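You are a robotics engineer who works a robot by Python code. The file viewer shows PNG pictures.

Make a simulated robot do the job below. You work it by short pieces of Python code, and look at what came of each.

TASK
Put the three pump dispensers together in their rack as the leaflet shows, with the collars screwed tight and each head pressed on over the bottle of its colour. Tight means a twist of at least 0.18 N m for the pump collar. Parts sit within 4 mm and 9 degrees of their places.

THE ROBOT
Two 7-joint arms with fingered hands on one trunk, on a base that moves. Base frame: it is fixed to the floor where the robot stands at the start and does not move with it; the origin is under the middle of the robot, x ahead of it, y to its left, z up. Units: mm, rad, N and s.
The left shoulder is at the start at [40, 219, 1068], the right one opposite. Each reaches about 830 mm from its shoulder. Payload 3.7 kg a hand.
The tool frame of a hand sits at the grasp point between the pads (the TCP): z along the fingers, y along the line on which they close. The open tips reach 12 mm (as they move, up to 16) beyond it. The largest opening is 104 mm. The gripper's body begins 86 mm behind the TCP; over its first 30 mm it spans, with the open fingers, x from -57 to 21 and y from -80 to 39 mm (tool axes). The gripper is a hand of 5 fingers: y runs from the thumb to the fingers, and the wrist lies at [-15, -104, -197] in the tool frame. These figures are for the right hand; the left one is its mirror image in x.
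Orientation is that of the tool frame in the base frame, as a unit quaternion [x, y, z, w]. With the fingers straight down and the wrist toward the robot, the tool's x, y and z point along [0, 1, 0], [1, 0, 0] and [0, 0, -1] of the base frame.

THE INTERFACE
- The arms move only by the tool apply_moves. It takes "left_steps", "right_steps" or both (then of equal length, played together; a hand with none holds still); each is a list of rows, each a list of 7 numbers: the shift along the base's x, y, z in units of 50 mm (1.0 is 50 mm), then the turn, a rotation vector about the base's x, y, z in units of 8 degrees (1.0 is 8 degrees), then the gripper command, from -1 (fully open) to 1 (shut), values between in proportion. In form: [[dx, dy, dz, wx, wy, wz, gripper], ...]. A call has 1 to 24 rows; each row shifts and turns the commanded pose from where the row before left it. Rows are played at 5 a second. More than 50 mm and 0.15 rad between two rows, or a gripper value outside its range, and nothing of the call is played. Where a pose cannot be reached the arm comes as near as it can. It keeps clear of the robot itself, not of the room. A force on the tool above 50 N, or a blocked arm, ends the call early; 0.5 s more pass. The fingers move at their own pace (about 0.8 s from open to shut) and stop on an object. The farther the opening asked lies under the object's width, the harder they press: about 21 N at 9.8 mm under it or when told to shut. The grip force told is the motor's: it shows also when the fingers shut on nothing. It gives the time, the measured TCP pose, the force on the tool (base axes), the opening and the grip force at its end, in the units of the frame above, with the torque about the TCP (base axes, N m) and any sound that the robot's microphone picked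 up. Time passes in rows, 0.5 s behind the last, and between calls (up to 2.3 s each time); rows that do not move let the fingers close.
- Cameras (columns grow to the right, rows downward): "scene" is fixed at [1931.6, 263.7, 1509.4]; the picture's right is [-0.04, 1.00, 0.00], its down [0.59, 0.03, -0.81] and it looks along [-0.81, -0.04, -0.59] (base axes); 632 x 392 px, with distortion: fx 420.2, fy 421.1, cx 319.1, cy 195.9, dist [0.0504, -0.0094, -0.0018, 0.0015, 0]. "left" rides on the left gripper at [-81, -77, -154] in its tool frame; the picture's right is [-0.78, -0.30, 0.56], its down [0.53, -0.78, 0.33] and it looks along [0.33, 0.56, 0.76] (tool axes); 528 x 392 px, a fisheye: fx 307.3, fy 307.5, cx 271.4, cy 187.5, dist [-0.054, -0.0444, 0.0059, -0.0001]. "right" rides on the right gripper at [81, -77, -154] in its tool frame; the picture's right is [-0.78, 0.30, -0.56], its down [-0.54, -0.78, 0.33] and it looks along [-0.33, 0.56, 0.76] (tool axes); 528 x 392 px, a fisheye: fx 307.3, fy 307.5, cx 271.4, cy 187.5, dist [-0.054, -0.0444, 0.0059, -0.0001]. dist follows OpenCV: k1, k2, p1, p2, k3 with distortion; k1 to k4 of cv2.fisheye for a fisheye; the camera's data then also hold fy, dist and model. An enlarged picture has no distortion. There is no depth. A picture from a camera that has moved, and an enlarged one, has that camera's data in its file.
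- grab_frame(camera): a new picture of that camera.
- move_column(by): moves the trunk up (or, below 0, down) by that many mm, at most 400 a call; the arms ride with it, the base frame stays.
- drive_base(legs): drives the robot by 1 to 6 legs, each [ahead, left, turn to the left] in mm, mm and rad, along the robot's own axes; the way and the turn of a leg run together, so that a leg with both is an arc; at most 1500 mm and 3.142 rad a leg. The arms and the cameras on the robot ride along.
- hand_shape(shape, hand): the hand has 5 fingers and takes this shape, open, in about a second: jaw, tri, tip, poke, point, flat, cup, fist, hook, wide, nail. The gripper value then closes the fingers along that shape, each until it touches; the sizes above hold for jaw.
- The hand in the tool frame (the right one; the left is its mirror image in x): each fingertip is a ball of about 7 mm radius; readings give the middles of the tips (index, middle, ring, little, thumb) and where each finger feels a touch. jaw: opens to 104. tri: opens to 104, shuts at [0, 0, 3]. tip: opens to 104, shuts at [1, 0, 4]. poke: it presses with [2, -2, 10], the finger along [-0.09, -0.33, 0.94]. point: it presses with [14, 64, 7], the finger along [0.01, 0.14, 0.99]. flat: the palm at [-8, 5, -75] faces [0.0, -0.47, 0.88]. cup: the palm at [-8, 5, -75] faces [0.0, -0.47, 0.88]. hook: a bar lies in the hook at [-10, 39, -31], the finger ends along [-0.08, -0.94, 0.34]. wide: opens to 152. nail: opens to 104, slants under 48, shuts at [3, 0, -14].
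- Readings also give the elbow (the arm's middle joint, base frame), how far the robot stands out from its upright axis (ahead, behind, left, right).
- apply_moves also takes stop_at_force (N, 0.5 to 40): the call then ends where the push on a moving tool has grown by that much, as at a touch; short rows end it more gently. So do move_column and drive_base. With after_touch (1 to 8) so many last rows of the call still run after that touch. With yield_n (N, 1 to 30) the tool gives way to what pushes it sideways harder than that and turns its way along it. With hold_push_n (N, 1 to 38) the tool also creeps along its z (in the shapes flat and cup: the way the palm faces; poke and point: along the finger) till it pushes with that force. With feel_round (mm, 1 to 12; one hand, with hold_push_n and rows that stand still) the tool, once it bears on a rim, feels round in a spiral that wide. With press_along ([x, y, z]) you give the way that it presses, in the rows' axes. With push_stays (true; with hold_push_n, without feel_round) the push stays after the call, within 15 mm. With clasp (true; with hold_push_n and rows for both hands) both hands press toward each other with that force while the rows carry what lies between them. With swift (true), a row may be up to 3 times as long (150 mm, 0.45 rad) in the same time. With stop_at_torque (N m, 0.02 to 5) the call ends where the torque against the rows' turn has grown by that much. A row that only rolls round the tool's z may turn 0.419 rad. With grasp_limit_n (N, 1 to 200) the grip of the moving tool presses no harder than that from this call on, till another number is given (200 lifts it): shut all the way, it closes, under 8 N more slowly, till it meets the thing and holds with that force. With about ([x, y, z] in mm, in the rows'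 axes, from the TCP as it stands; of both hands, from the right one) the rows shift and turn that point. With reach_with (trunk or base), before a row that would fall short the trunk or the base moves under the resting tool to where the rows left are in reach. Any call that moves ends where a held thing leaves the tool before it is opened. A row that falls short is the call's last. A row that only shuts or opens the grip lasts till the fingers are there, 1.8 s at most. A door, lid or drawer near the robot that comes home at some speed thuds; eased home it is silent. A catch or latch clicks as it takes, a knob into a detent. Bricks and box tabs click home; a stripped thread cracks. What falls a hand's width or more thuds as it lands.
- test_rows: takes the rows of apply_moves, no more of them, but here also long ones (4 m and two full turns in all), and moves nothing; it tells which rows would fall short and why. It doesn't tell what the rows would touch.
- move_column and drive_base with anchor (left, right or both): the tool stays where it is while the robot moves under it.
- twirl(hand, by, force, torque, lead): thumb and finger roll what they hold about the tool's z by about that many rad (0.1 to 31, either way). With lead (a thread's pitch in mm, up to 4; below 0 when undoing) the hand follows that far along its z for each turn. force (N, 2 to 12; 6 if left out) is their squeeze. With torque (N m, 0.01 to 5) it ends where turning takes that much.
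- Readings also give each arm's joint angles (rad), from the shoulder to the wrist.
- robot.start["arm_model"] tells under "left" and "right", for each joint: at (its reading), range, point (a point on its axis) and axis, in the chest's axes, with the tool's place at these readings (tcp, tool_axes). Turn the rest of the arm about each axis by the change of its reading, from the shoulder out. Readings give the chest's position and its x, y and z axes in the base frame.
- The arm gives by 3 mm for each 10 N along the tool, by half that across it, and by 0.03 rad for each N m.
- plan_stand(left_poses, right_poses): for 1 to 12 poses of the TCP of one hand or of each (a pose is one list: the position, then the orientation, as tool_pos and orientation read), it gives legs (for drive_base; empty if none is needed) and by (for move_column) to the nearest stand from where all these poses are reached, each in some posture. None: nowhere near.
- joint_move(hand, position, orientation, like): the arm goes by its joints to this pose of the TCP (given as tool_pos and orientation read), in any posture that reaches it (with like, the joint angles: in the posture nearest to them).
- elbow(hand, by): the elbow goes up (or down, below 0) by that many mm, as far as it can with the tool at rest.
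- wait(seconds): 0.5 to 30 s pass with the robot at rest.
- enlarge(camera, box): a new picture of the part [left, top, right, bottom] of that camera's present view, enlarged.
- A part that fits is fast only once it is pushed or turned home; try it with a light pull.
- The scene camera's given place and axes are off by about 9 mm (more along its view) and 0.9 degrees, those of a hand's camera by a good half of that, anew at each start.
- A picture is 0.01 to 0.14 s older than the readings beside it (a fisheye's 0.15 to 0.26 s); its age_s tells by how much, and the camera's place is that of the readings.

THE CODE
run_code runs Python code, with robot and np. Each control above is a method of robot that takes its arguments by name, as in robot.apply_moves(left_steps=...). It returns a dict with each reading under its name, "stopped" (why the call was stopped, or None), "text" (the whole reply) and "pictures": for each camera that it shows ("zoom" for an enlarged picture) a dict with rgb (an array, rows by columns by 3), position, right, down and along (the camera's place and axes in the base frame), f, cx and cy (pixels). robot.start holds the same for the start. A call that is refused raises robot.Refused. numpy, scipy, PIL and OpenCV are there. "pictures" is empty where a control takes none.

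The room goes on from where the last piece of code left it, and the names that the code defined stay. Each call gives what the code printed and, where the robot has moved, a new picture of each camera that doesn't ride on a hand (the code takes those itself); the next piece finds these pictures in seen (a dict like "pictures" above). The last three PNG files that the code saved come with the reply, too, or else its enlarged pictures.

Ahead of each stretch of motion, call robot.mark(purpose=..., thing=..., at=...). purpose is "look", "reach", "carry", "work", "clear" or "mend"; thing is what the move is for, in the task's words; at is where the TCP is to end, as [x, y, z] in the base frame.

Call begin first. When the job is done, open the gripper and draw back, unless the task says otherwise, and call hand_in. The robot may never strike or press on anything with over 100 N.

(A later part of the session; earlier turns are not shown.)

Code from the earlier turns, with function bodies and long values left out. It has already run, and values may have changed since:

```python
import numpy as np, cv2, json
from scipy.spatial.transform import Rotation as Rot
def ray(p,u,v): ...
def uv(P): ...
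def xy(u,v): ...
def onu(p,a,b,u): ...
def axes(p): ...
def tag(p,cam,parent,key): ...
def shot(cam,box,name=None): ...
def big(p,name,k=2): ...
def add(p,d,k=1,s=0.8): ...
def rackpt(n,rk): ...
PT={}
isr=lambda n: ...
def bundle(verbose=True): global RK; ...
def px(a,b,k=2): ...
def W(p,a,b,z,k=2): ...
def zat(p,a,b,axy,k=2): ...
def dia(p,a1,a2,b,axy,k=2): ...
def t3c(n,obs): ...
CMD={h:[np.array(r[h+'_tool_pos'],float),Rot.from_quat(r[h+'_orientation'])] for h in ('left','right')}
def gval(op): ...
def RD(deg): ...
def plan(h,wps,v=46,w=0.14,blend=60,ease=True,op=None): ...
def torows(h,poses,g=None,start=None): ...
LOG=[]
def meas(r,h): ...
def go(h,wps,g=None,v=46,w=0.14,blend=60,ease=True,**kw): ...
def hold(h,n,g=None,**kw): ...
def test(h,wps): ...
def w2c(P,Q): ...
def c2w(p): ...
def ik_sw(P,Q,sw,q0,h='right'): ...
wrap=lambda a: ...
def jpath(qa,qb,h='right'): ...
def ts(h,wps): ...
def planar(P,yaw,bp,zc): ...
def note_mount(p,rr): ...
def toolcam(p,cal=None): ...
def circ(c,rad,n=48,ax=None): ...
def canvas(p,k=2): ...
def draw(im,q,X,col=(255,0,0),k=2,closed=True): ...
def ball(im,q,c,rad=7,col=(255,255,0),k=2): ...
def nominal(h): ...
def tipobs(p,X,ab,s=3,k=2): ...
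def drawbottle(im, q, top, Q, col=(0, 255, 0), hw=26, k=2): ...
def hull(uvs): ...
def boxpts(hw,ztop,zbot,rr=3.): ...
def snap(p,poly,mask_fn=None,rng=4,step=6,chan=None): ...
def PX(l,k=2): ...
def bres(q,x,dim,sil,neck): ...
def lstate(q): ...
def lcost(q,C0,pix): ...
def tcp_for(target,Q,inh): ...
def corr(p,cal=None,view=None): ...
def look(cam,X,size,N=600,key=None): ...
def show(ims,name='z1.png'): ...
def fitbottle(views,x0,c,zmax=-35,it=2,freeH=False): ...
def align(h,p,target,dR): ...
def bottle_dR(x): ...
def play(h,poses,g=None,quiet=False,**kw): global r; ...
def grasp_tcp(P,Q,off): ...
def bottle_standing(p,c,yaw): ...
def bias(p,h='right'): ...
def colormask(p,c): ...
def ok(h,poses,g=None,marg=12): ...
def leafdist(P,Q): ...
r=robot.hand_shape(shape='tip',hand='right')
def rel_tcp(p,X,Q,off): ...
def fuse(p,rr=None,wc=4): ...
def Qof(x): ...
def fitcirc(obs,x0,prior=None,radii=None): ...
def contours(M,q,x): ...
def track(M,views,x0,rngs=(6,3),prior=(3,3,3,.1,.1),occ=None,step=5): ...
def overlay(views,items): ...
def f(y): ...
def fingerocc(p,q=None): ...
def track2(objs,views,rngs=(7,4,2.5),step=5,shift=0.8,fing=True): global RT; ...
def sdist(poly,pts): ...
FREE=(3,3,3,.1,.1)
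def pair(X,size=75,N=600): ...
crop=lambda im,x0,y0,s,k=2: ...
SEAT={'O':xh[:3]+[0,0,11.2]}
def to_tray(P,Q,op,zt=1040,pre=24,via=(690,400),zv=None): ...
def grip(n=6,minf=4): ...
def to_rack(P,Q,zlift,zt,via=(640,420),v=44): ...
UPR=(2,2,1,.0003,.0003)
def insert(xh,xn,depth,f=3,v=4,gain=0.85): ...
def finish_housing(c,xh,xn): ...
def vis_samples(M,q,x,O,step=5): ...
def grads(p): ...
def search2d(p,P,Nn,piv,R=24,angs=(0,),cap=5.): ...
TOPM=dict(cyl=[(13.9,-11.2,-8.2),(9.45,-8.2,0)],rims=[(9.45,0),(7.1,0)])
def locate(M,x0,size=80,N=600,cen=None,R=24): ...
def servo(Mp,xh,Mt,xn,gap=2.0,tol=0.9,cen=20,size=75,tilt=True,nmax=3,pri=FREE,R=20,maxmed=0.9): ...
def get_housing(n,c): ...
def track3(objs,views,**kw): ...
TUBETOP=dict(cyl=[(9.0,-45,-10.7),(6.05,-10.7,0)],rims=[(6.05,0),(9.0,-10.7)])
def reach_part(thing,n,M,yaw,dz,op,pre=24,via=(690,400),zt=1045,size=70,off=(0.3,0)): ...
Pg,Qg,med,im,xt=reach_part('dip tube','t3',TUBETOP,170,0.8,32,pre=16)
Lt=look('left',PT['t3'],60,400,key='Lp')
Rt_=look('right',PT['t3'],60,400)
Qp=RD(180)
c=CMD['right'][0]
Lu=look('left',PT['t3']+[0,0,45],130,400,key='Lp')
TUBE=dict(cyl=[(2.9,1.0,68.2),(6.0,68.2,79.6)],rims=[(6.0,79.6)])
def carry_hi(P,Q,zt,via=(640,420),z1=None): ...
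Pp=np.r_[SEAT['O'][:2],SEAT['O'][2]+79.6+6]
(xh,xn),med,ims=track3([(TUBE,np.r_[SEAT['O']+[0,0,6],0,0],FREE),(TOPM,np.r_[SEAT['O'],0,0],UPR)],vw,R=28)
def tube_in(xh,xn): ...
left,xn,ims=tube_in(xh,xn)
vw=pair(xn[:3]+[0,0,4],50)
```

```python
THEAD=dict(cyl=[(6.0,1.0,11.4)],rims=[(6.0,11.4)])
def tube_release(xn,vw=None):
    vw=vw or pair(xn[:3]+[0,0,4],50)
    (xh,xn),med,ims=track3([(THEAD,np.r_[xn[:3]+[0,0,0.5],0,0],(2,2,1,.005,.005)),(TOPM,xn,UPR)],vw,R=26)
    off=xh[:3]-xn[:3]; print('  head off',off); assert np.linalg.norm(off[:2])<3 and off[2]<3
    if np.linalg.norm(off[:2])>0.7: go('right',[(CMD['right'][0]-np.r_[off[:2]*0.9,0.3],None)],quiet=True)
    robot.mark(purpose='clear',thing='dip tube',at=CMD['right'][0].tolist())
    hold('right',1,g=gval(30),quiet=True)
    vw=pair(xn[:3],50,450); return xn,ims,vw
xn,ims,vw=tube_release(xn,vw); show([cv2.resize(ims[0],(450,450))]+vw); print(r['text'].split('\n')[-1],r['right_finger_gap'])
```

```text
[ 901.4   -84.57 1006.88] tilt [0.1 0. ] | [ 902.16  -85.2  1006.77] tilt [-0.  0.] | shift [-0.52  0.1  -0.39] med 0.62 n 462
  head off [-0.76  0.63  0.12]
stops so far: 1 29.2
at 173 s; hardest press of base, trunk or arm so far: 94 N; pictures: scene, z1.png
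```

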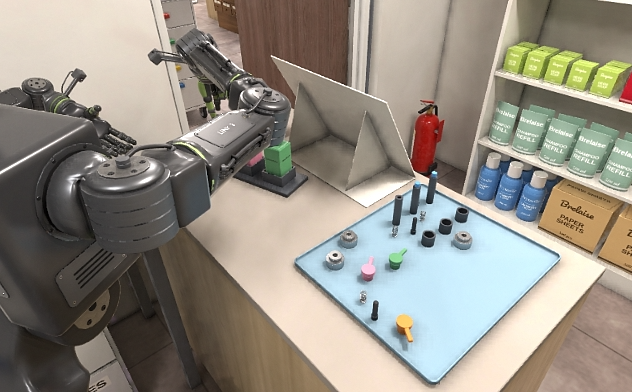

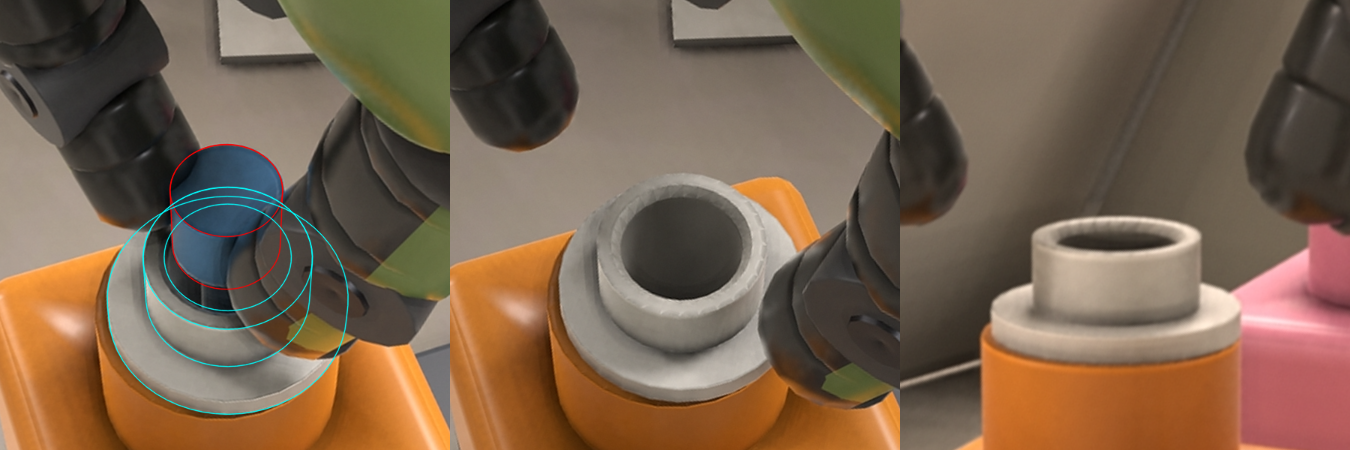

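```python
SEAT['O']=xn[:3].copy()
def do_tube(n,c,yaw):
    Pg,Qg,med,im,xt=reach_part('dip tube',n,TUBETOP,yaw,0.3,24,pre=16,via=(720,400))
    if med>0.8 or np.linalg.norm(xt[:2]-PT[n][:2])>4: show([im]); raise RuntimeError('locate')
    go('right',[(Pg,Qg)],v=10,g=[gval(24),gval(24),gval(20)],quiet=True)
    grip(4,3); assert 5<r['right_finger_gap']<11
    robot.mark(purpose='carry',thing='dip tube',at=(SEAT[c]+[0,0,13]).tolist())
    p=CMD['right'][0]; Qp=Rot.from_rotvec([0,0.015,0])*RD(180); Pp=np.r_[SEAT[c][:2]+[0.5,-0.5],SEAT[c][2]+79.6+6]
    wps=[(p+[0,0,112],None),(np.r_[xy(735,400),1105],RD(176)),(np.r_[Pp[:2],1105],Qp),(Pp,None)]
    poses=plan('right',wps,v=40,blend=[26,90,10]); ok('right',poses)
    play('right',poses)
    vw=pair(SEAT[c]+[0,0,36],115,700)
    (xh,xn),med,ims=track3([(TUBE,np.r_[SEAT[c]+[0,0,5],0,0],FREE),(TOPM,np.r_[SEAT[c],0,0],UPR)],vw,R=28); print('  off',xh[:3]-xn[:3])
    globals().update(XH=xh,XN=xn,IMS=ims)
    if med>0.8 or np.linalg.norm(xh[:2]-xn[:2])>6: show(ims); raise RuntimeError('track')
    left,xn,im1=tube_in(xh,xn)
    if left>2: show(ims+im1[:1]); raise RuntimeError('blocked')
    xn,im2,vw=tube_release(xn); SEAT[c]=xn[:3].copy()
    show([cv2.resize(i,(450,450)) for i in (ims[0],im2[0])]+vw)
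do_tube('t2','P',172)
```

```text
leaflet clearance 25
[17 rows] t=177.2 pos=[1117.3  427.3  968.1] err=[-3.29 -0.68  0.83] rot_err=[-6. -2.  5.] F=[-0.6, 0.3, 0.5] M=[-0.01, 0.01, 0.02] gap=23.7 grip=0.0 elbow=[1496.  319. 1158.]
  [1121.19  426.5   950.97] tilt [-0.  0.] | shift [-0.  0.  0.] med 0.53 n 219
  moved by [ 0.65 -1.18] bias [ 0.92  0.13 -0.42]
[2 rows] t=179.7 pos=[1120.5  426.5  951.1] err=[-1.65 -0.43 -0.17] rot_err=[-6.  0.  5.] F=[-0.4, -0.4, 0.3] M=[0.0, 0.04, 0.01] gap=4.5 grip=3.6 elbow=[1501.  319. 1154.]
   tips [1.7, 10.6, 5.0] [0.4, -11.4, 3.0] touch [[0.0, 6.3, 5.1], None, None, None, [-2.4, -4.6, 2.2]]
Traceback (most recent call last):
  File "code89", line 21, in <module>
    do_tube('t2','P',172)
    ~~~~~~~^^^^^^^^^^^^^^
  File "code89", line 7, in do_tube
    grip(4,3); assert 5<r['right_finger_gap']<11
                      ^^^^^^^^^^^^^^^^^^^^^^^^^^
AssertionError
at 180 s; hardest press of base, trunk or arm so far: 94 N; pictures: scene, 362_zoom.png
```

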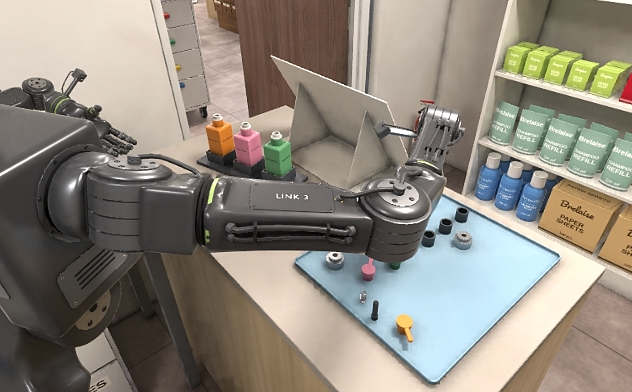

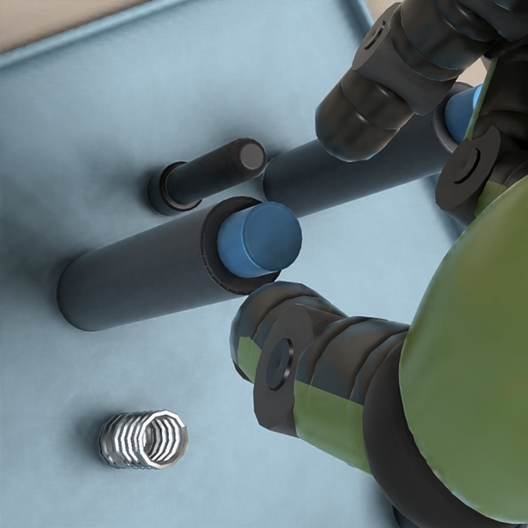

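```python
Lt=look('left',PT['t2'],60,450,key='Lp'); Rt_=look('right',PT['t2'],50,450); show([Rt_,Lt])
```

```text
at 180 s; hardest press of base, trunk or arm so far: 94 N; pictures: z1.png
```

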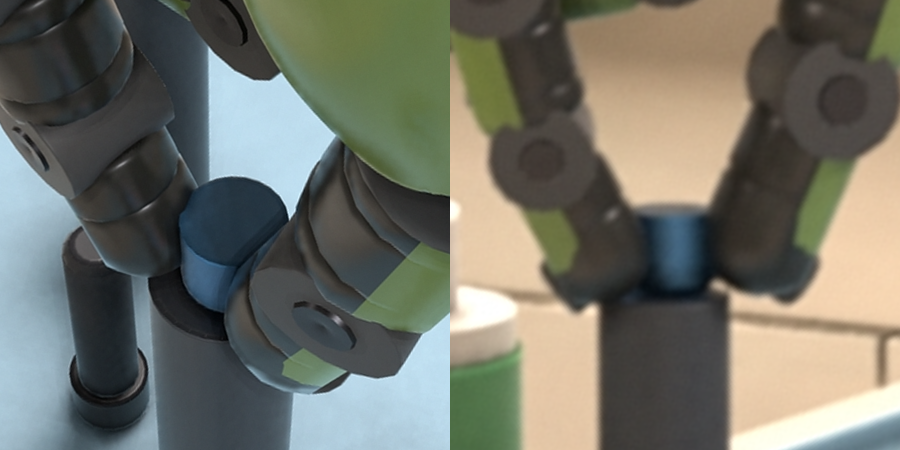

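```python
def place_tube(c):
    robot.mark(purpose='carry',thing='dip tube',at=(SEAT[c]+[0,0,13]).tolist())
    p=CMD['right'][0]; Qp=Rot.from_rotvec([0,0.015,0])*RD(180); Pp=np.r_[SEAT[c][:2]+[0.5,-0.5],SEAT[c][2]+79.6+7]
    wps=[(p+[0,0,112],None),(np.r_[xy(735,400),1105],RD(176)),(np.r_[Pp[:2],1105],Qp),(Pp,None)]
    poses=plan('right',wps,v=40,blend=[26,90,10]); ok('right',poses)
    play('right',poses)
    vw=pair(SEAT[c]+[0,0,36],115,700)
    (xh,xn),med,ims=track3([(TUBE,np.r_[SEAT[c]+[0,0,5],0,0],FREE),(TOPM,np.r_[SEAT[c],0,0],UPR)],vw,R=28); print('  off',xh[:3]-xn[:3])
    globals().update(XH=xh,XN=xn,IMS=ims,VW=vw)
    if med>0.8 or np.linalg.norm(xh[:2]-xn[:2])>6: show(ims); raise RuntimeError('track')
    left,xn,im1=tube_in(xh,xn)
    if left>2: show(ims+[cv2.resize(im1[0],(700,700))]); raise RuntimeError('blocked')
    xn,im2,vw=tube_release(xn); SEAT[c]=xn[:3].copy()
    show([cv2.resize(i,(450,450)) for i in (ims[0],im2[0])]+vw)
place_tube('P')
```

```text
leaflet clearance 25
[20 rows] t=185.0 pos=[ 948.9   -1.7 1093. ] err=[-0.7  -3.   -0.38] rot_err=[-4.  1.  0.] F=[-0.1, 0.1, -0.7] M=[-0.02, 0.0, 0.01] gap=4.5 grip=4.0 elbow=[1274.  190. 1197.]
  [ 951.18    3.93 1013.49] tilt [ 0.4 -1.4] | [ 948.95    2.9  1006.81] tilt [-0.  0.] | shift [ 0.5  -0.78 -0.23] med 0.52 n 577
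  off [2.23 1.02 6.68]
  [947.32   4.47 972.54] tilt [-0.2 -0.5] | [ 948.86    2.22 1006.66] tilt [0. 0.] | shift [-1.52  0.63  0.9 ] med 0.52 n 534
  tip [ -1.54   2.25 -34.12] head [-2.12  2.44 35.88]
[10 rows] t=188.8 pos=[ 949.6   -1.3 1017.3] err=[-1.33 -0.06  1.15] rot_err=[-8. -3.  0.] F=[-0.8, 0.1, 0.7] M=[0.0, 0.03, 0.02] gap=4.5 grip=3.6 elbow=[1288.  198. 1158.]
  head above rim -0.5
  [ 949.18    2.21 1007.81] tilt [0. 0.] | [ 948.85    2.45 1006.89] tilt [-0.  0.] | shift [-1.35  0.68  0.91] med 0.65 n 307
  head off [ 0.33 -0.24  0.93]
at 190 s; hardest press of base, trunk or arm so far: 94 N; pictures: scene, z1.png
```

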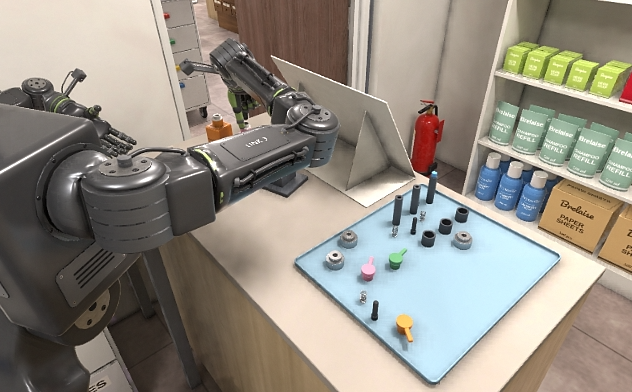

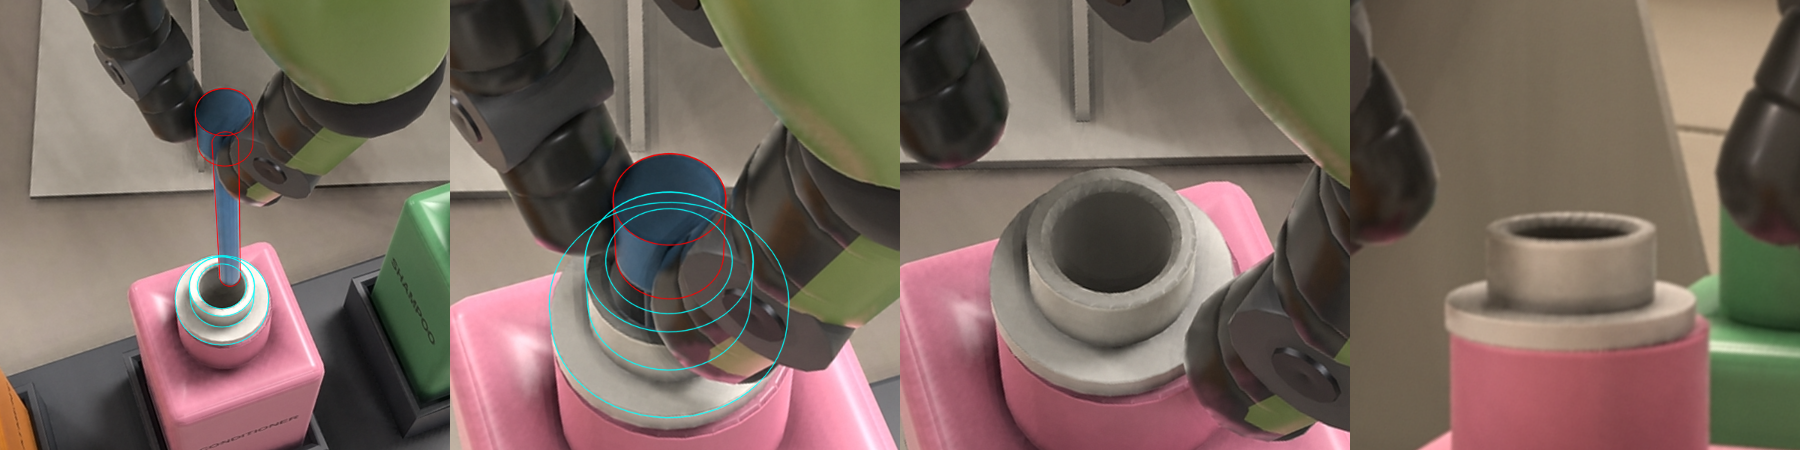

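```python
def get_tube(n,yaw):
    Pg,Qg,med,im,xt=reach_part('dip tube',n,TUBETOP,yaw,0.8,24,pre=16,via=(740,390),off=(0,0))
    if med>0.8 or np.linalg.norm(xt[:2]-PT[n][:2])>4: show([im]); raise RuntimeError('locate')
    globals()['Rm1']=look('right',PT['m1']-[0,0,15],90,600)
    go('right',[(Pg,Qg)],v=10,g=[gval(24),gval(24),gval(20)],quiet=True)
    grip(4,3); assert 3.5<r['right_finger_gap']<11
get_tube('t1',172)
place_tube('G')
```

```text
leaflet clearance 33
[17 rows] t=194.7 pos=[1075.   472.4  965.5] err=[-2.69 -0.38 -2.27] rot_err=[-3.  0.  2.] F=[0.5, -0.1, -0.3] M=[-0.04, 0.0, -0.02] gap=25.1 grip=0.1 elbow=[1420.  300. 1153.]
  [1076.57  471.63  950.97] tilt [ 0. -0.] | shift [ 0.  0. -0.] med 0.25 n 224
  moved by [-1.12 -1.15] bias [ 0.58 -0.    0.9 ]
[2 rows] t=197.0 pos=[1075.1  472.   951.4] err=[-2.05  0.37 -0.37] rot_err=[-6.  0.  2.] F=[0.5, -1.1, -1.2] M=[0.01, -0.01, 0.02] gap=10.1 grip=4.3 elbow=[1420.  297. 1146.]
   tips [1.0, 9.4, 3.3] [0.2, -13.0, 2.4] touch [[0.2, 4.9, 4.2], None, None, None, [-0.1, -6.9, 3.3]]
leaflet clearance 32
[19 rows] t=201.9 pos=[ 997.2   90.3 1093.1] err=[-1.03  1.18 -0.65] rot_err=[-8.  2.  3.] F=[-0.7, 0.0, -0.5] M=[0.0, 0.0, 0.0] gap=9.2 grip=3.5 elbow=[1340.  257. 1198.]
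  [ 997.13   90.14 1013.67] tilt [-0.7 -0. ] | [ 998.14   90.59 1006.82] tilt [-0.  0.] | shift [-0.48 -0.21  0.15] med 0.53 n 586
  off [-1.01 -0.45  6.85]
  [999.06  90.71 973.28] tilt [-0.3 -0.2] | [ 998.12   89.95 1007.14] tilt [-0.  0.] | shift [-0.3   1.06  0.89] med 0.59 n 530
  tip [  0.95   0.76 -33.86] head [ 0.72  1.08 36.14]
[9 rows] t=205.7 pos=[ 997.7   87.4 1016.5] err=[-0.86 -0.41  0.47] rot_err=[-4. -0. -0.] F=[-0.3, 0.2, -0.5] M=[0.04, -0.02, 0.03] gap=8.8 grip=3.2 elbow=[1348.  261. 1161.]
  head above rim -0.5
  [ 996.82   90.45 1006.13] tilt [ 0. -0.] | [ 998.8    89.76 1007.22] tilt [-0.  0.] | shift [-1.24  0.5   1.24] med 0.48 n 391
  head off [-1.98  0.69 -1.09]
at 208 s; hardest press of base, trunk or arm so far: 94 N; pictures: scene, z1.png
```

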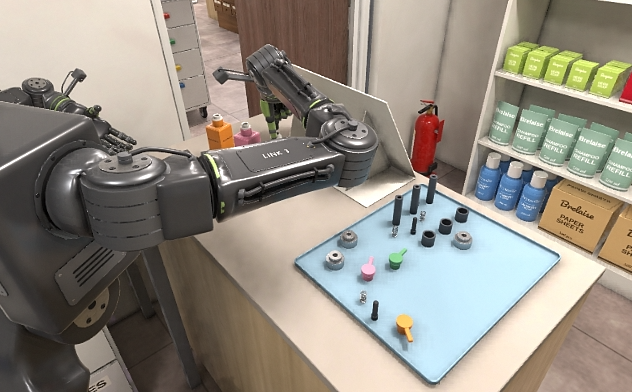

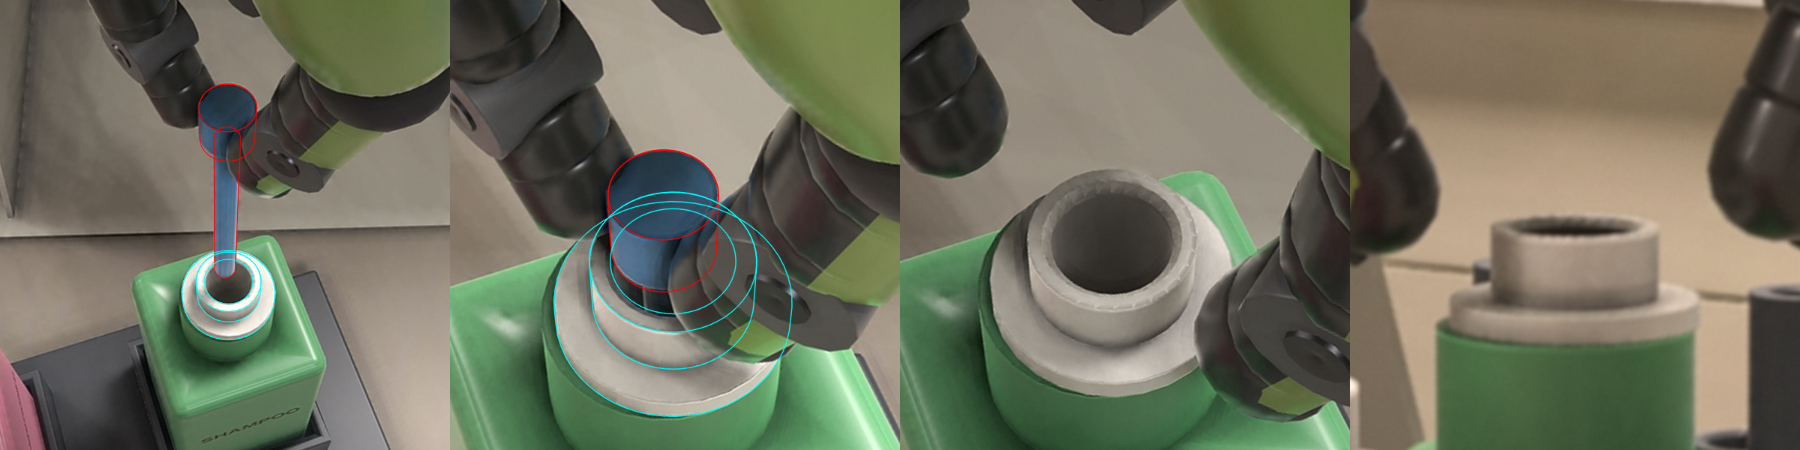

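```python
def tipspheres(op):
    h=op/2+7
    S=[((0,h,3.5),7.5),((0,h+4,-3),8),((0,h+8.3,-9.5),9.5),((0,0.8*h+16,-22),8),((0,0.55*h+25,-34),10.5),((3,0.3*h+31,-52),10),((6,34,-72),12),
       ((0,-h,3),8),((0,-(0.85*h+8.5),-6),8.5),((0,-(0.7*h+17),-16),10),((0,-(0.58*h+22),-33),9),((0,-(0.45*h+27),-50),12.5),((3,-45,-85),24),
       ((-9,2,-33),8.5),((-9,18,-34),8.5),((-9,32,-35),9.5),((-25,0,-41),8.5),((-25,16,-42),8.5),((-25,31,-43),9.5),((-39,-2,-48),8),((-40,14,-50),8),((-41,28,-52),9)]
    return np.array([s[0] for s in S],float),np.array([s[1] for s in S])
OBST={'t1':(9,940),'t2':(9,940),'t3':(9,940),'w1':(14.3,888),'w2':(14.3,888),'w3':(14.3,888),'m1':(5,909),'m2':(5,909),'m3':(5,909),'s1':(6,888),'s2':(6,888),'s3':(6,888),'cA':(20,891),'cB':(20,891),'cC':(20,891),'hG':(15,887),'hP':(15,887),'hO':(15,887)}
GONE=set()
def clearance(P,Q,op,skip):
    C,rad=tipspheres(op); X=P+Q.apply(C); best=(1e9,'')
    for n,(rr,zt) in OBST.items():
        if n==skip or n in GONE: continue
        d=(np.hypot(np.maximum(0,np.linalg.norm(X[:,:2]-PT[n][:2],axis=1)-rr),np.maximum(0,X[:,2]-zt))-rad).min()
        if d<best[0]: best=(round(d,1),n)
    return best
def wristdist(P,Q): return np.linalg.norm(w2c(P+Q.apply([-15,-104,-197]),Q)[0]-[38,-219,0])
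for n in ('s1','s2','s3','m1','m2','m3'):
    P=PT[n]+[0,0,0.5]; print(n,PT[n],uv(PT[n]).round())
    print('   ',[(y,*[float(clearance(P,RD(y),26,n)[0]),clearance(P,RD(y),26,n)[1]],round(min(leafdist(P+[0,0,dz],RD(y)) for dz in(0,60,120))),round(wristdist(P,RD(y)))) for y in range(90,215,10)])
```

```text
s1 [1394.03  301.84  887.93] [820. 481.]
    [(90, 15.5, 'm3', 217, 253), (100, 16.8, 'm3', 236, 248), (110, 16.9, 'm3', 249, 247), (120, 16.8, 'm3', 240, 250), (130, 17.7, 'm3', 233, 257), (140, 15.9, 'hP', 227, 268), (150, 12.9, 'hP', 223, 281), (160, 11.0, 'hP', 221, 296), (170, 10.4, 'hP', 221, 313), (180, 6.7, 'm3', 221, 330), (190, 2.2, 'm3', 221, 348), (200, -0.7, 'm3', 224, 364), (210, -0.9, 'm3', 224, 380)]
s2 [1149.15  445.34  887.93] [743. 208.]
    [(90, 7.9, 't3', -32, 512), (100, 6.0, 't3', -31, 502), (110, 6.5, 't3', -25, 495), (120, 9.4, 't3', -6, 492), (130, 12.6, 'm2', 13, 493), (140, 9.5, 'm2', 32, 497), (150, 8.3, 'm2', 51, 505), (160, 8.9, 't2', 66, 516), (170, 3.7, 't2', 59, 530), (180, -2.1, 't2', 52, 546), (190, -7.9, 't2', 48, 563), (200, -10.5, 't2', 44, 580), (210, -10.5, 't2', 43, 599)]
s3 [1205.94  376.76  887.93] [736. 297.]
    [(90, 0.9, 'm2', 22, 426), (100, -1.6, 'm2', 41, 416), (110, -0.7, 'm2', 60, 409), (120, 2.9, 'm2', 78, 406), (130, 6.8, 'm2', 84, 406), (140, 0.3, 't3', 77, 411), (150, -6.0, 't3', 68, 419), (160, -9.6, 't3', 59, 430), (170, -10.5, 't3', 52, 444), (180, -10.0, 't3', 46, 459), (190, -8.3, 't3', 43, 477), (200, -9.5, 't3', 43, 494), (210, -9.5, 't3', 42, 512)]
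m1 [1091.35  440.    908.58] [698. 171.]
    [(90, -4.6, 't1', -31, 549), (100, -8.5, 't1', -29, 537), (110, -9.5, 't1', -32, 529), (120, -9.5, 't1', -32, 525), (130, -6.9, 't1', -28, 524), (140, -9.6, 't2', -14, 526), (150, -10.0, 't2', -1, 533), (160, -10.0, 't2', 14, 543), (170, -10.0, 't2', 13, 555), (180, -6.6, 't2', 7, 570), (190, -1.2, 't2', 2, 587), (200, 1.7, 't1', -1, 604), (210, 1.8, 't1', -3, 623)]
m2 [1196.55  418.87  908.58] [759. 260.]
    [(90, 14.6, 't3', -6, 456), (100, 16.9, 's3', 11, 447), (110, 17.1, 's3', 30, 440), (120, 18.1, 's3', 50, 438), (130, 19.7, 's3', 68, 439), (140, 21.9, 's3', 87, 445), (150, 23.6, 'w3', 90, 453), (160, 20.8, 'w3', 82, 465), (170, 18.2, 'w3', 74, 480), (180, 15.9, 'w3', 68, 496), (190, 9.9, 't3', 63, 513), (200, 3.9, 't3', 60, 531), (210, -1.5, 't3', 58, 549)]
m3 [1434.32  321.43  908.58] [862. 495.]
    [(90, 19.6, 'hO', 248, 244), (100, 21.3, 'hO', 266, 242), (110, 23.4, 'hO', 285, 244), (120, 26.0, 'hO', 284, 250), (130, 28.9, 'hO', 276, 261), (140, 31.6, 's1', 270, 274), (150, 28.5, 's1', 266, 289), (160, 25.6, 's1', 263, 306), (170, 23.0, 's1', 262, 323), (180, 20.8, 's1', 262, 341), (190, 19.2, 's1', 262, 358), (200, 18.4, 's1', 263, 375), (210, 18.3, 's1', 266, 390)]
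at 208 s; hardest press of base, trunk or arm so far: 94 N; pictures: none, as the robot has not moved
```

```python
SPTOP=dict(cyl=[(6.0,-23,0)],rims=[(6.0,0),(4.8,0)])
Pg,Qg,med,im,xs=reach_part('spring','s3',SPTOP,128,0.5,24,pre=20,via=(690,420),size=55,off=(0,0))
Lt=look('left',PT['s3']+[0,0,3],60,600,key='Lp'); show([im,Lt]); print(Pg,clearance(Pg,Qg,24,'s3'))
```

```text
leaflet clearance 58
[13 rows] t=211.7 pos=[1206.9  377.6  909. ] err=[0.96 0.84 0.57] rot_err=[1. 4. 5.] F=[-0.5, 0.4, -0.3] M=[-0.01, -0.01, 0.03] gap=25.9 grip=0.1 elbow=[1570.  318. 1176.]
  [1205.35  374.01  887.93] tilt [0. 0.] | shift [ 0.  0. -0.] med 0.98 n 162
  moved by [-0.59 -2.75] bias [-0.28 -0.07 -0.43]
[1205.07  373.95  888.43] (np.float64(5.3), 't3')
at 212 s; hardest press of base, trunk or arm so far: 94 N; pictures: scene, z1.png
```

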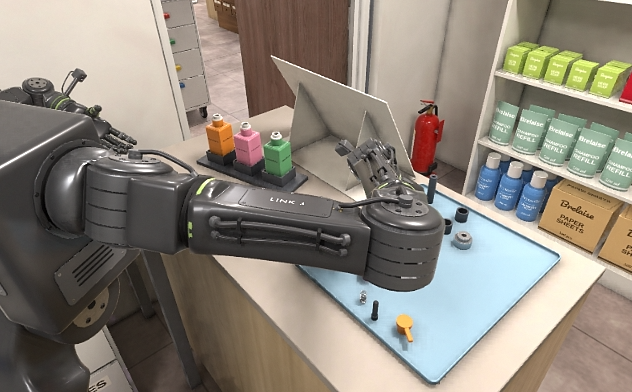

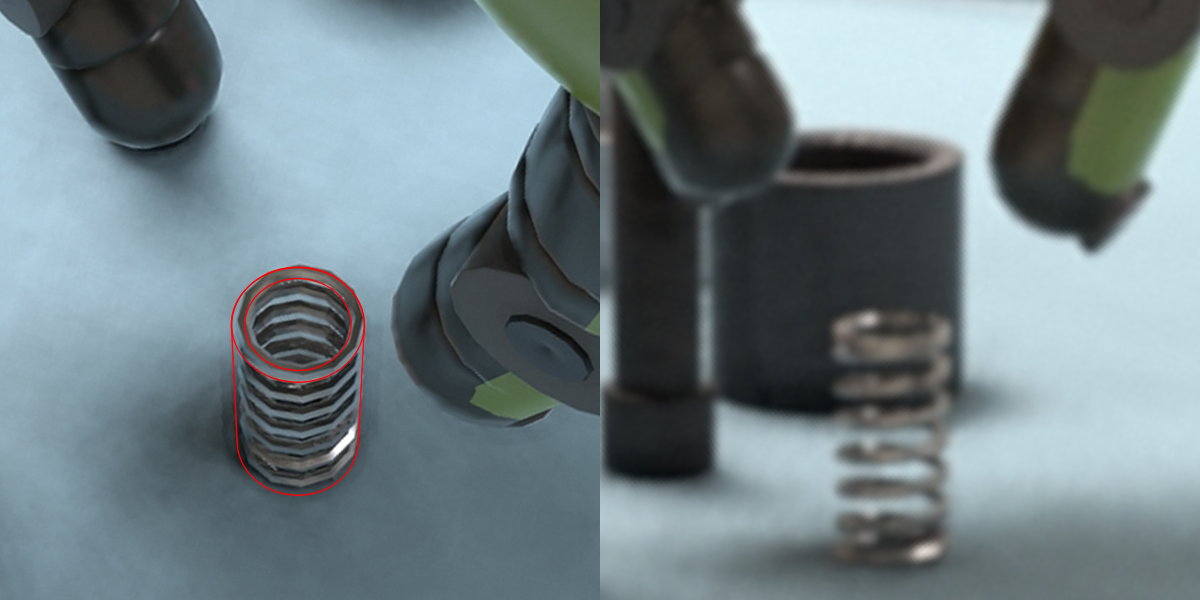

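```python
Pg=Pg+[0.1,0.7,-1.0]
go('right',[(np.r_[Pg[:2],Pg[2]+15],Qg),(Pg,None)],v=9,blend=3,g=[gval(24),gval(24),gval(20)],stop_at_force=4)
grip(4,3)
Lt=look('left',PT['s3']-[0,0,5],50,450,key='Lp'); Rt_=look('right',PT['s3']-[0,0,5],50,450); show([Rt_,Lt])
```

```text
[5 rows] t=213.3 pos=[1202.4  373.7  889.1] err=[-2.77 -0.95  1.67] rot_err=[1. 4. 5.] F=[1.1, -0.3, 0.2] M=[-0.01, -0.01, -0.02] gap=21.5 grip=0.1 elbow=[1558.  322. 1170.]
[2 rows] t=214.6 pos=[1202.5  373.6  889.4] err=[-2.67 -1.05  1.97] rot_err=[1. 4. 5.] F=[0.8, -0.3, -0.5] M=[0.0, -0.03, 0.01] gap=7.8 grip=3.0 elbow=[1560.  321. 1168.]
   tips [1.1, 10.2, 3.6] [-0.2, -11.7, 3.7] touch [[-1.4, 5.5, 3.8], None, None, None, [-1.7, -6.1, 2.6]]
at 215 s; hardest press of base, trunk or arm so far: 94 N; pictures: scene, z1.png
```

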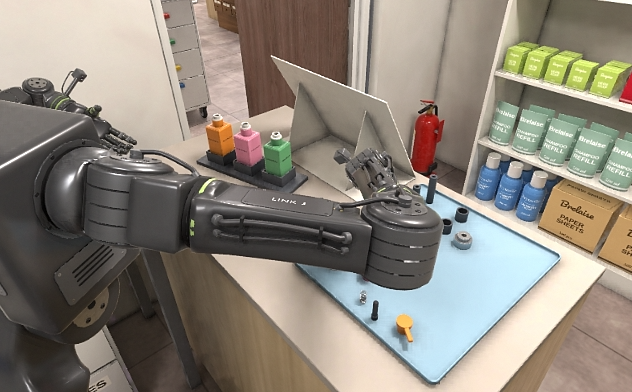

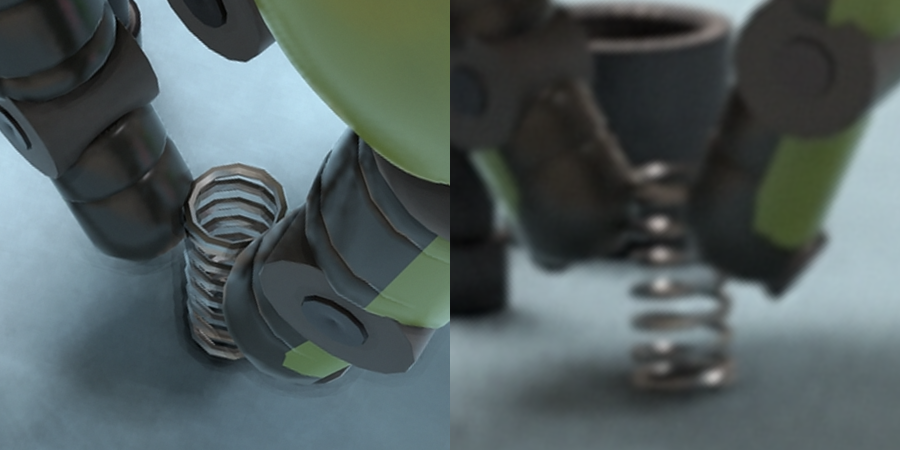

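```python
def intool(p,a,b,y=-0.7):
    o,d=ray(toolcam(p),a,b); return o+d*(y-o[1])/d[1]
print(intool(Rt_,236,205))
im=Rt_['rgb'].copy()
for i in (0,4): ball(im,toolcam(Rt_),r['right_fingertips'][i],k=1)
for z in (0,23): draw(im,toolcam(Rt_),circ([0.4,-0.7,z],6),k=1)
show([im])
E=np.array([l[2] for l in LOG if l[0]=='right']); print(E.mean(0),E.std(0))
```

```text
[-3.85 -0.7  -0.66]
[-0.86 -0.43 -0.16] [1.02 1.04 1.08]
at 215 s; hardest press of base, trunk or arm so far: 94 N; pictures: z1.png
```

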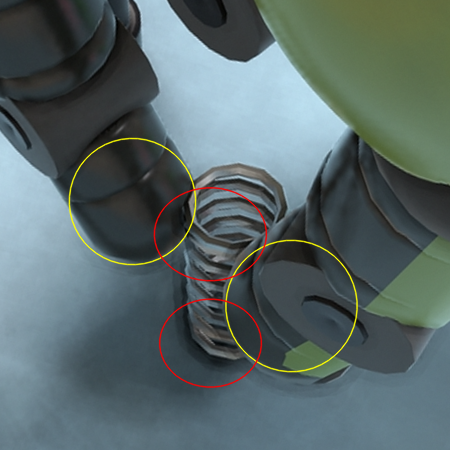

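```python
robot.mark(purpose='mend',thing='spring',at=CMD['right'][0].tolist())
hold('right',1,g=gval(22))
def intool_fit(M,zs,size=50,N=500,R=30,z0=None):
    """the standing part between the open fingers, in the tool frame; its height is taken as known"""
    P,Q=CMD['right']; p=look('right',P-[0,0,5],size,N)
    (x,),med,ims=track3([(M,np.r_[P[:2],zs,0,0],(3,3,.02,.0005,.0005))],[p],R=R,verbose=False)
    tp,tq=p['tool']; t=tq.inv().apply(x[:3]-tp); print('  in tool',t,'med',round(med,2)); return t,med,ims[0],p
t,med,im,p=intool_fit(SPTOP,887.5); Lt=look('left',PT['s3']-[0,0,5],50,500,key='Lp'); show([im,Lt])
```

```text
[1 rows] t=215.7 pos=[1202.9  373.4  889.1] err=[-2.27 -1.25  1.67] rot_err=[1. 4. 5.] F=[-0.7, -0.3, -0.7] M=[-0.01, -0.01, 0.0] gap=21.1 grip=0.1 elbow=[1560.  318. 1171.]
  in tool [-4.37 -0.65  0.28] med 0.77
at 216 s; hardest press of base, trunk or arm so far: 94 N; pictures: scene, z1.png
```

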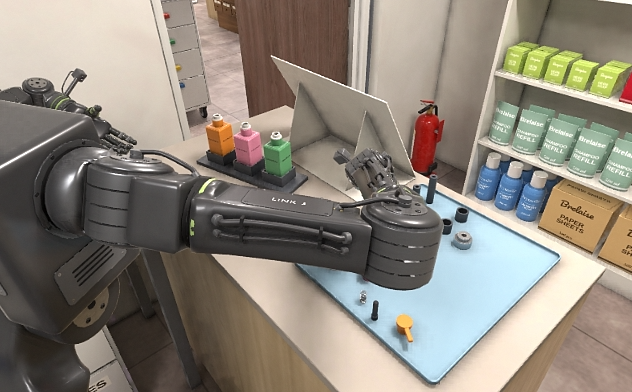

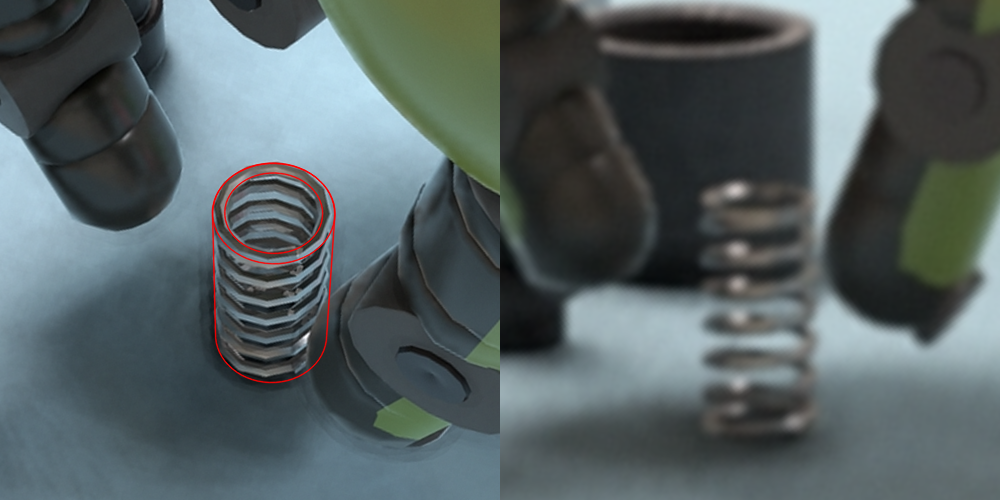

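```python
def centre(M,zs,t,tgt=(0.3,-0.5),tol=(1.1,2.0),n=2,**kw):
    im=None
    for i in range(n):
        d=t[:2]-np.array(tgt)
        if abs(d[0])<tol[0] and abs(d[1])<tol[1]: break
        P,Q=CMD['right']; s=Q.apply([d[0]*0.9,d[1]*0.9,0]); s[2]=0
        go('right',[(P+s,None)],quiet=True)
        t,med,im,p=intool_fit(M,zs,**kw)
    return t,im
t,im=centre(SPTOP,888.0,np.array([-3.9,-0.9,0]))
assert abs(t[0]-0.3)<1.6
grip(4,2.5)
Rt_=look('right',PT['s3']-[0,0,5],50,500); show([im,Rt_])
```

```text
in tool [-3.47 -1.31 -0.21] med 0.83
  in tool [ 2.18  0.06 -0.25] med 0.77
Traceback (most recent call last):
  File "code98", line 12, in <module>
    assert abs(t[0]-0.3)<1.6
           ^^^^^^^^^^^^^^^^^
AssertionError
at 217 s; hardest press of base, trunk or arm so far: 94 N; pictures: scene, 445_zoom.png, 448_zoom.png
```

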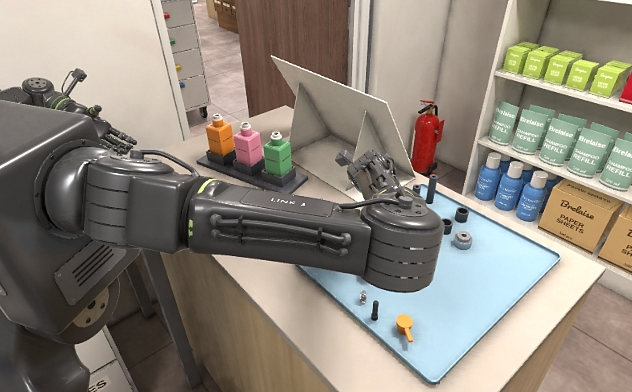

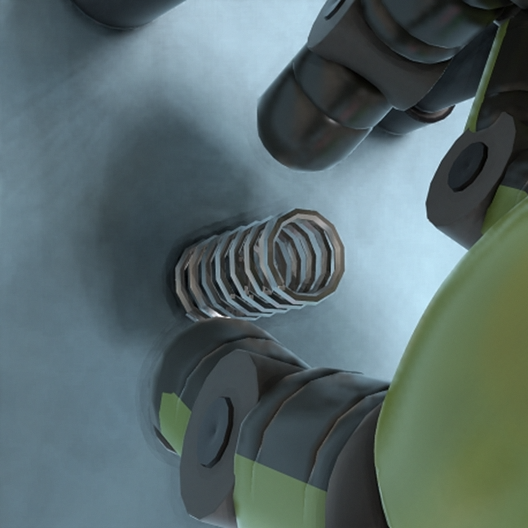

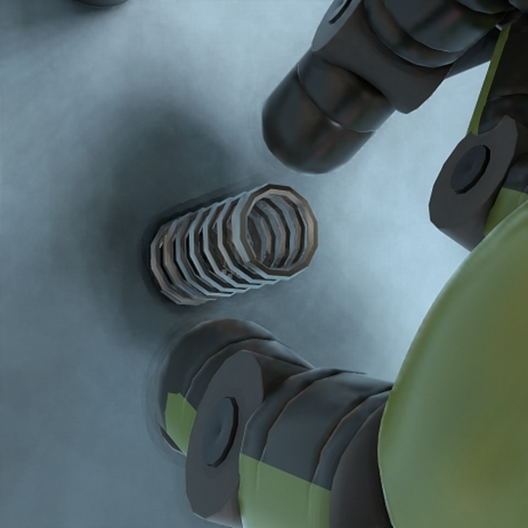

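```python
t,med,im,p=intool_fit(SPTOP,888.0); print(p['raw'][0],CMD['right'][0])
rr=robot.grab_frame(camera='right'); print({k:v for k,v in rr.items() if k!='pictures'},rr['pictures']['right']['age_s'])
print([ (l[1].round(1).tolist(),l[2].round(1).tolist()) for l in LOG[-5:]])
show([cv2.resize(im,(300,300))])
```

```text
in tool [ 2.18  0.06 -0.25] med 0.69
[1195.7  266.8 1042.6] [1211.49  378.2   887.43]
{'stopped': None, 'text': 'taken', 'taken': ''} 0.231
[([1205.2, 374.6, 887.4], [-2.8, -0.9, 1.7]), ([1205.2, 374.6, 887.4], [-2.7, -1.0, 2.0]), ([1205.2, 374.6, 887.4], [-2.3, -1.2, 1.7]), ([1208.4, 376.7, 887.4], [-0.8, -1.2, 1.4]), ([1211.5, 378.2, 887.4], [-0.4, -0.5, 0.9])]
at 217 s; hardest press of base, trunk or arm so far: 94 N; pictures: z1.png
```

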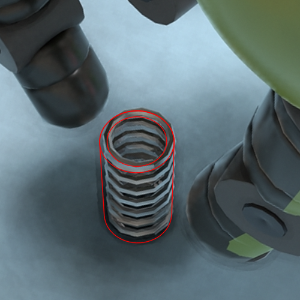

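```python
r=robot.wait(seconds=0.5); print(r['time'],r['right_tool_pos'])
t,med,im,p=intool_fit(SPTOP,888.0)
r=robot.wait(seconds=0.5); print(r['time'],r['right_tool_pos'])
t,med,im,p=intool_fit(SPTOP,888.0)
show([cv2.resize(im,(300,300))])
```

```text
217.2 [1210.9, 377.8, 888.3]
  in tool [ 3.32 -0.45 -0.26] med 0.88
217.7 [1210.8, 377.7, 888.4]
  in tool [ 3.14 -0.47 -0.23] med 0.78
at 218 s; hardest press of base, trunk or arm so far: 94 N; pictures: scene, z1.png
```

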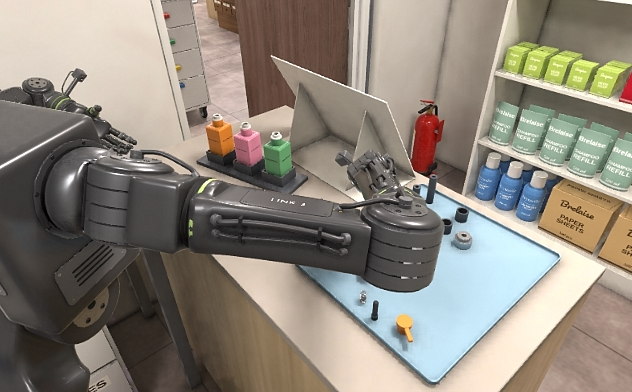

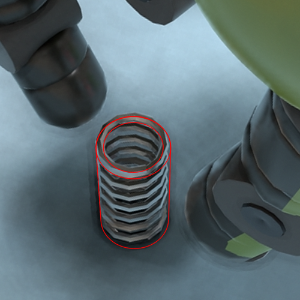

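```python
_play=play; DIRTY=[False]
def play(*a,**k):
    out=_play(*a,**k); DIRTY[0]=True; return out
_look=look
def look(*a,**k):
    global r
    if DIRTY[0]: r=robot.wait(seconds=0.5); DIRTY[0]=False
    return _look(*a,**k)
P,Q=CMD['right']; go('right',[(P+Q.apply([2.85,0,0])*[1,1,0],None)],quiet=True)
grip(4,2.5)
Rt_=look('right',PT['s3']-[0,0,5],50,450); Lt=look('left',PT['s3']-[0,0,5],50,450,key='Lp'); show([Rt_,Lt])
```

```text
[2 rows] t=219.6 pos=[1207.4  376.3  887.4] err=[-1.85 -0.15 -0.03] rot_err=[1. 4. 5.] F=[-0.3, 0.1, 1.6] M=[-0.01, -0.02, -0.01] gap=5.3 grip=3.8 elbow=[1567.  323. 1173.]
   tips [1.1, 9.7, 4.8] [0.6, -12.3, 3.0] touch [[1.0, 4.8, 5.2], None, None, None, [0.7, -7.9, 2.9]]
at 220 s; hardest press of base, trunk or arm so far: 94 N; pictures: scene, z1.png
```

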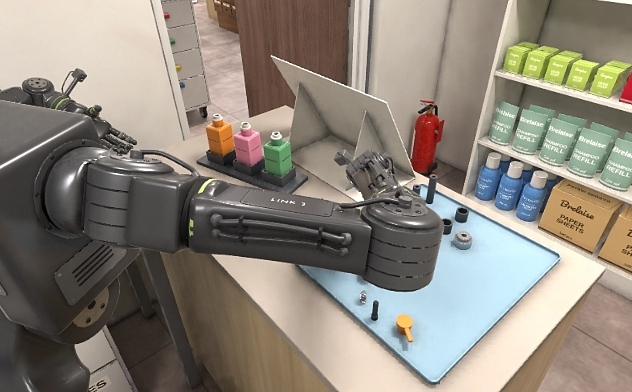

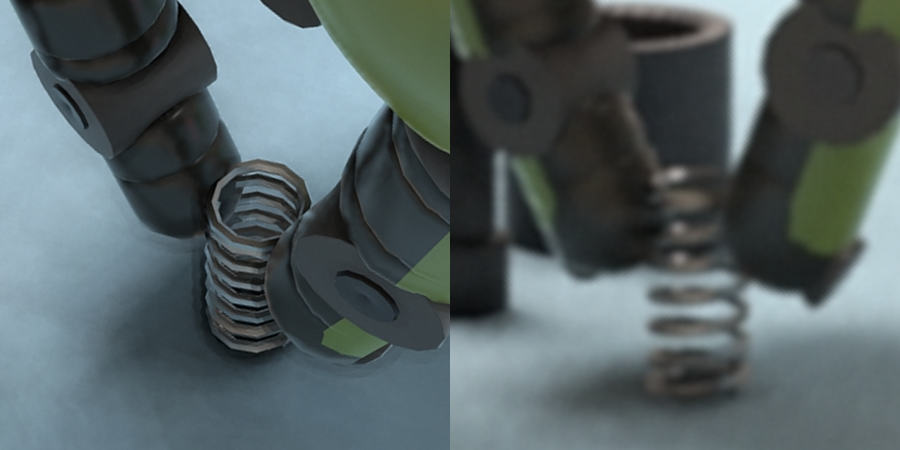

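```python
SPR=dict(cyl=[(5.85,0,23.3)],rims=[(5.85,23.3),(4.7,23.3)])
def carry_small(thing,c,L,gap=5,zl=975,via=(680,420),zt=None,tilt=0.0,yaw=180):
    Qp=Rot.from_rotvec([0,tilt,0])*RD(yaw); Pp=grasp_tcp(SEAT[c]+[0,0,gap],Qp,[0.3,-1,L]); zt=zt or Pp[2]+10
    robot.mark(purpose='carry',thing=thing,at=(Pp-[0,0,gap+10]).tolist())
    p=CMD['right'][0]; Qm=Rot.from_rotvec((Qp*CMD['right'][1].inv()).as_rotvec()*0.45)*CMD['right'][1]
    wps=[(np.r_[p[:2],zl],None),(np.r_[xy(*via),zt-10],Qm),(np.r_[xy(470,410),zt],Qp),(np.r_[Pp[:2],zt],Qp),(Pp,None)]
    if c=='G': wps.pop(2)
    poses=plan('right',wps,v=42,blend=[25,80,60,8] if c!='G' else [25,80,8]); play('right',ok('right',poses))
GONE.add('s3')
carry_small('spring','O',22.5)
vw=pair(SEAT['O']+[0,0,10],55)
(xh,xn),med,ims=track3([(SPR,np.r_[SEAT['O']+[0,0,5],0,0],FREE),(TOPM,np.r_[SEAT['O'],0,0],UPR)],vw,R=36); show(ims); print(xh[:3]-xn[:3])
```

```text
leaflet clearance 73
[19 rows] t=225.0 pos=[ 899.2  -85.3 1035. ] err=[-1.96 -0.4   0.73] rot_err=[-6.  6. -3.] F=[-0.6, -0.2, 0.4] M=[0.0, 0.0, 0.0] gap=4.8 grip=3.7 elbow=[1236.  111. 1190.]
  [ 900.44  -84.53 1011.16] tilt [ 0.8 -1.6] | [ 902.09  -85.41 1006.7 ] tilt [0. 0.] | shift [-1.4  -0.3   0.37] med 0.68 n 660
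[-1.66  0.88  4.46]
at 226 s; hardest press of base, trunk or arm so far: 94 N; pictures: scene, z1.png
```

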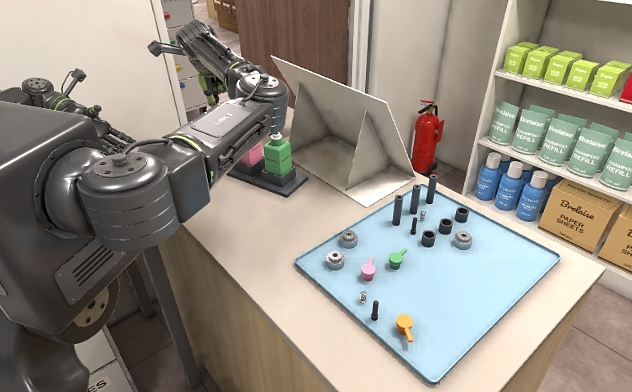

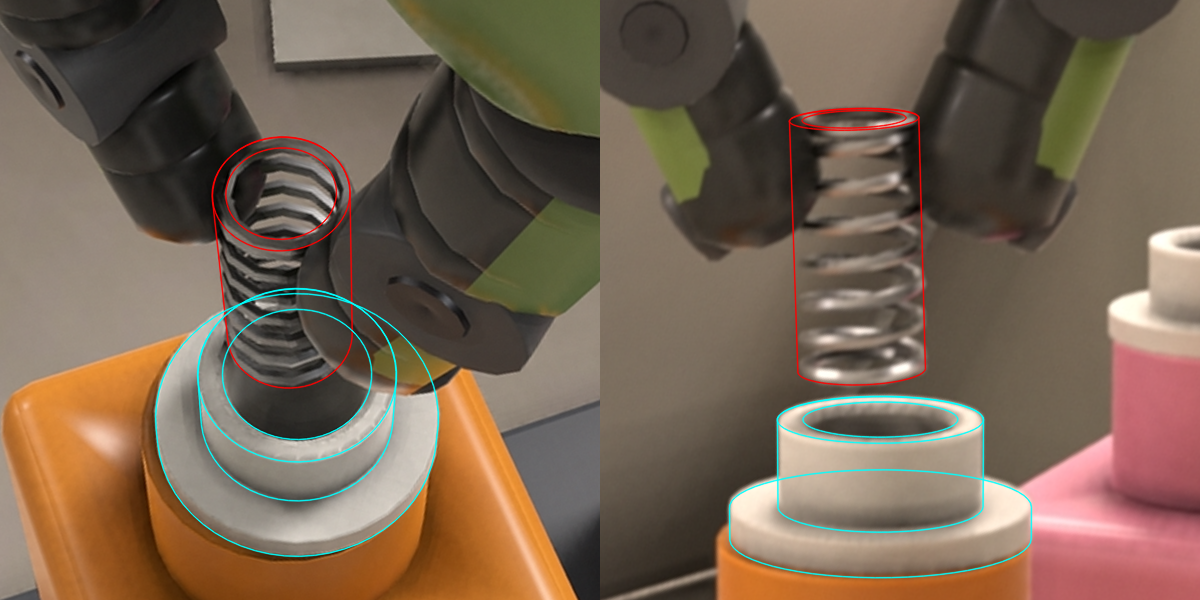

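```python
def drop_in(M,xh,xn,depth,thing,cen=10,size=55,f=2.5):
    xh,xn,ims,vw=servo(M,xh,TOPM,xn,gap=1.5,tol=1.0,cen=cen,size=size,R=16,maxmed=1.0)
    d=insert(xh,xn,depth,f=f,v=3,gain=1.0)
    v1=pair(xn[:3]+[0,0,cen-4],size,450)
    if d<depth-3: show([cv2.resize(ims[0],(450,450))]+v1); raise RuntimeError('blocked')
    return xn,ims,v1
xn,ims,v1=drop_in(SPR,xh,xn,10.5,'spring'); show([cv2.resize(ims[0],(450,450))]+v1)
```

```text
[ 902.04  -84.98 1008.33] tilt [0.2 0.3] | [ 902.11  -85.14 1006.65] tilt [0. 0.] | shift [-0.93 -0.14  0.11] med 0.67 n 541
  offset [-0.07  0.16  1.68]
[5 rows] t=228.0 pos=[ 901.9  -85.8 1018.7] err=[-1.63 -0.18 -0.4 ] rot_err=[-6.  0. -3.] F=[0.0, 0.7, 0.6] M=[0.0, 0.04, 0.01] gap=4.8 grip=4.1 elbow=[1241.  121. 1171.]
  depth 10.5
at 229 s; hardest press of base, trunk or arm so far: 94 N; pictures: scene, z1.png
```

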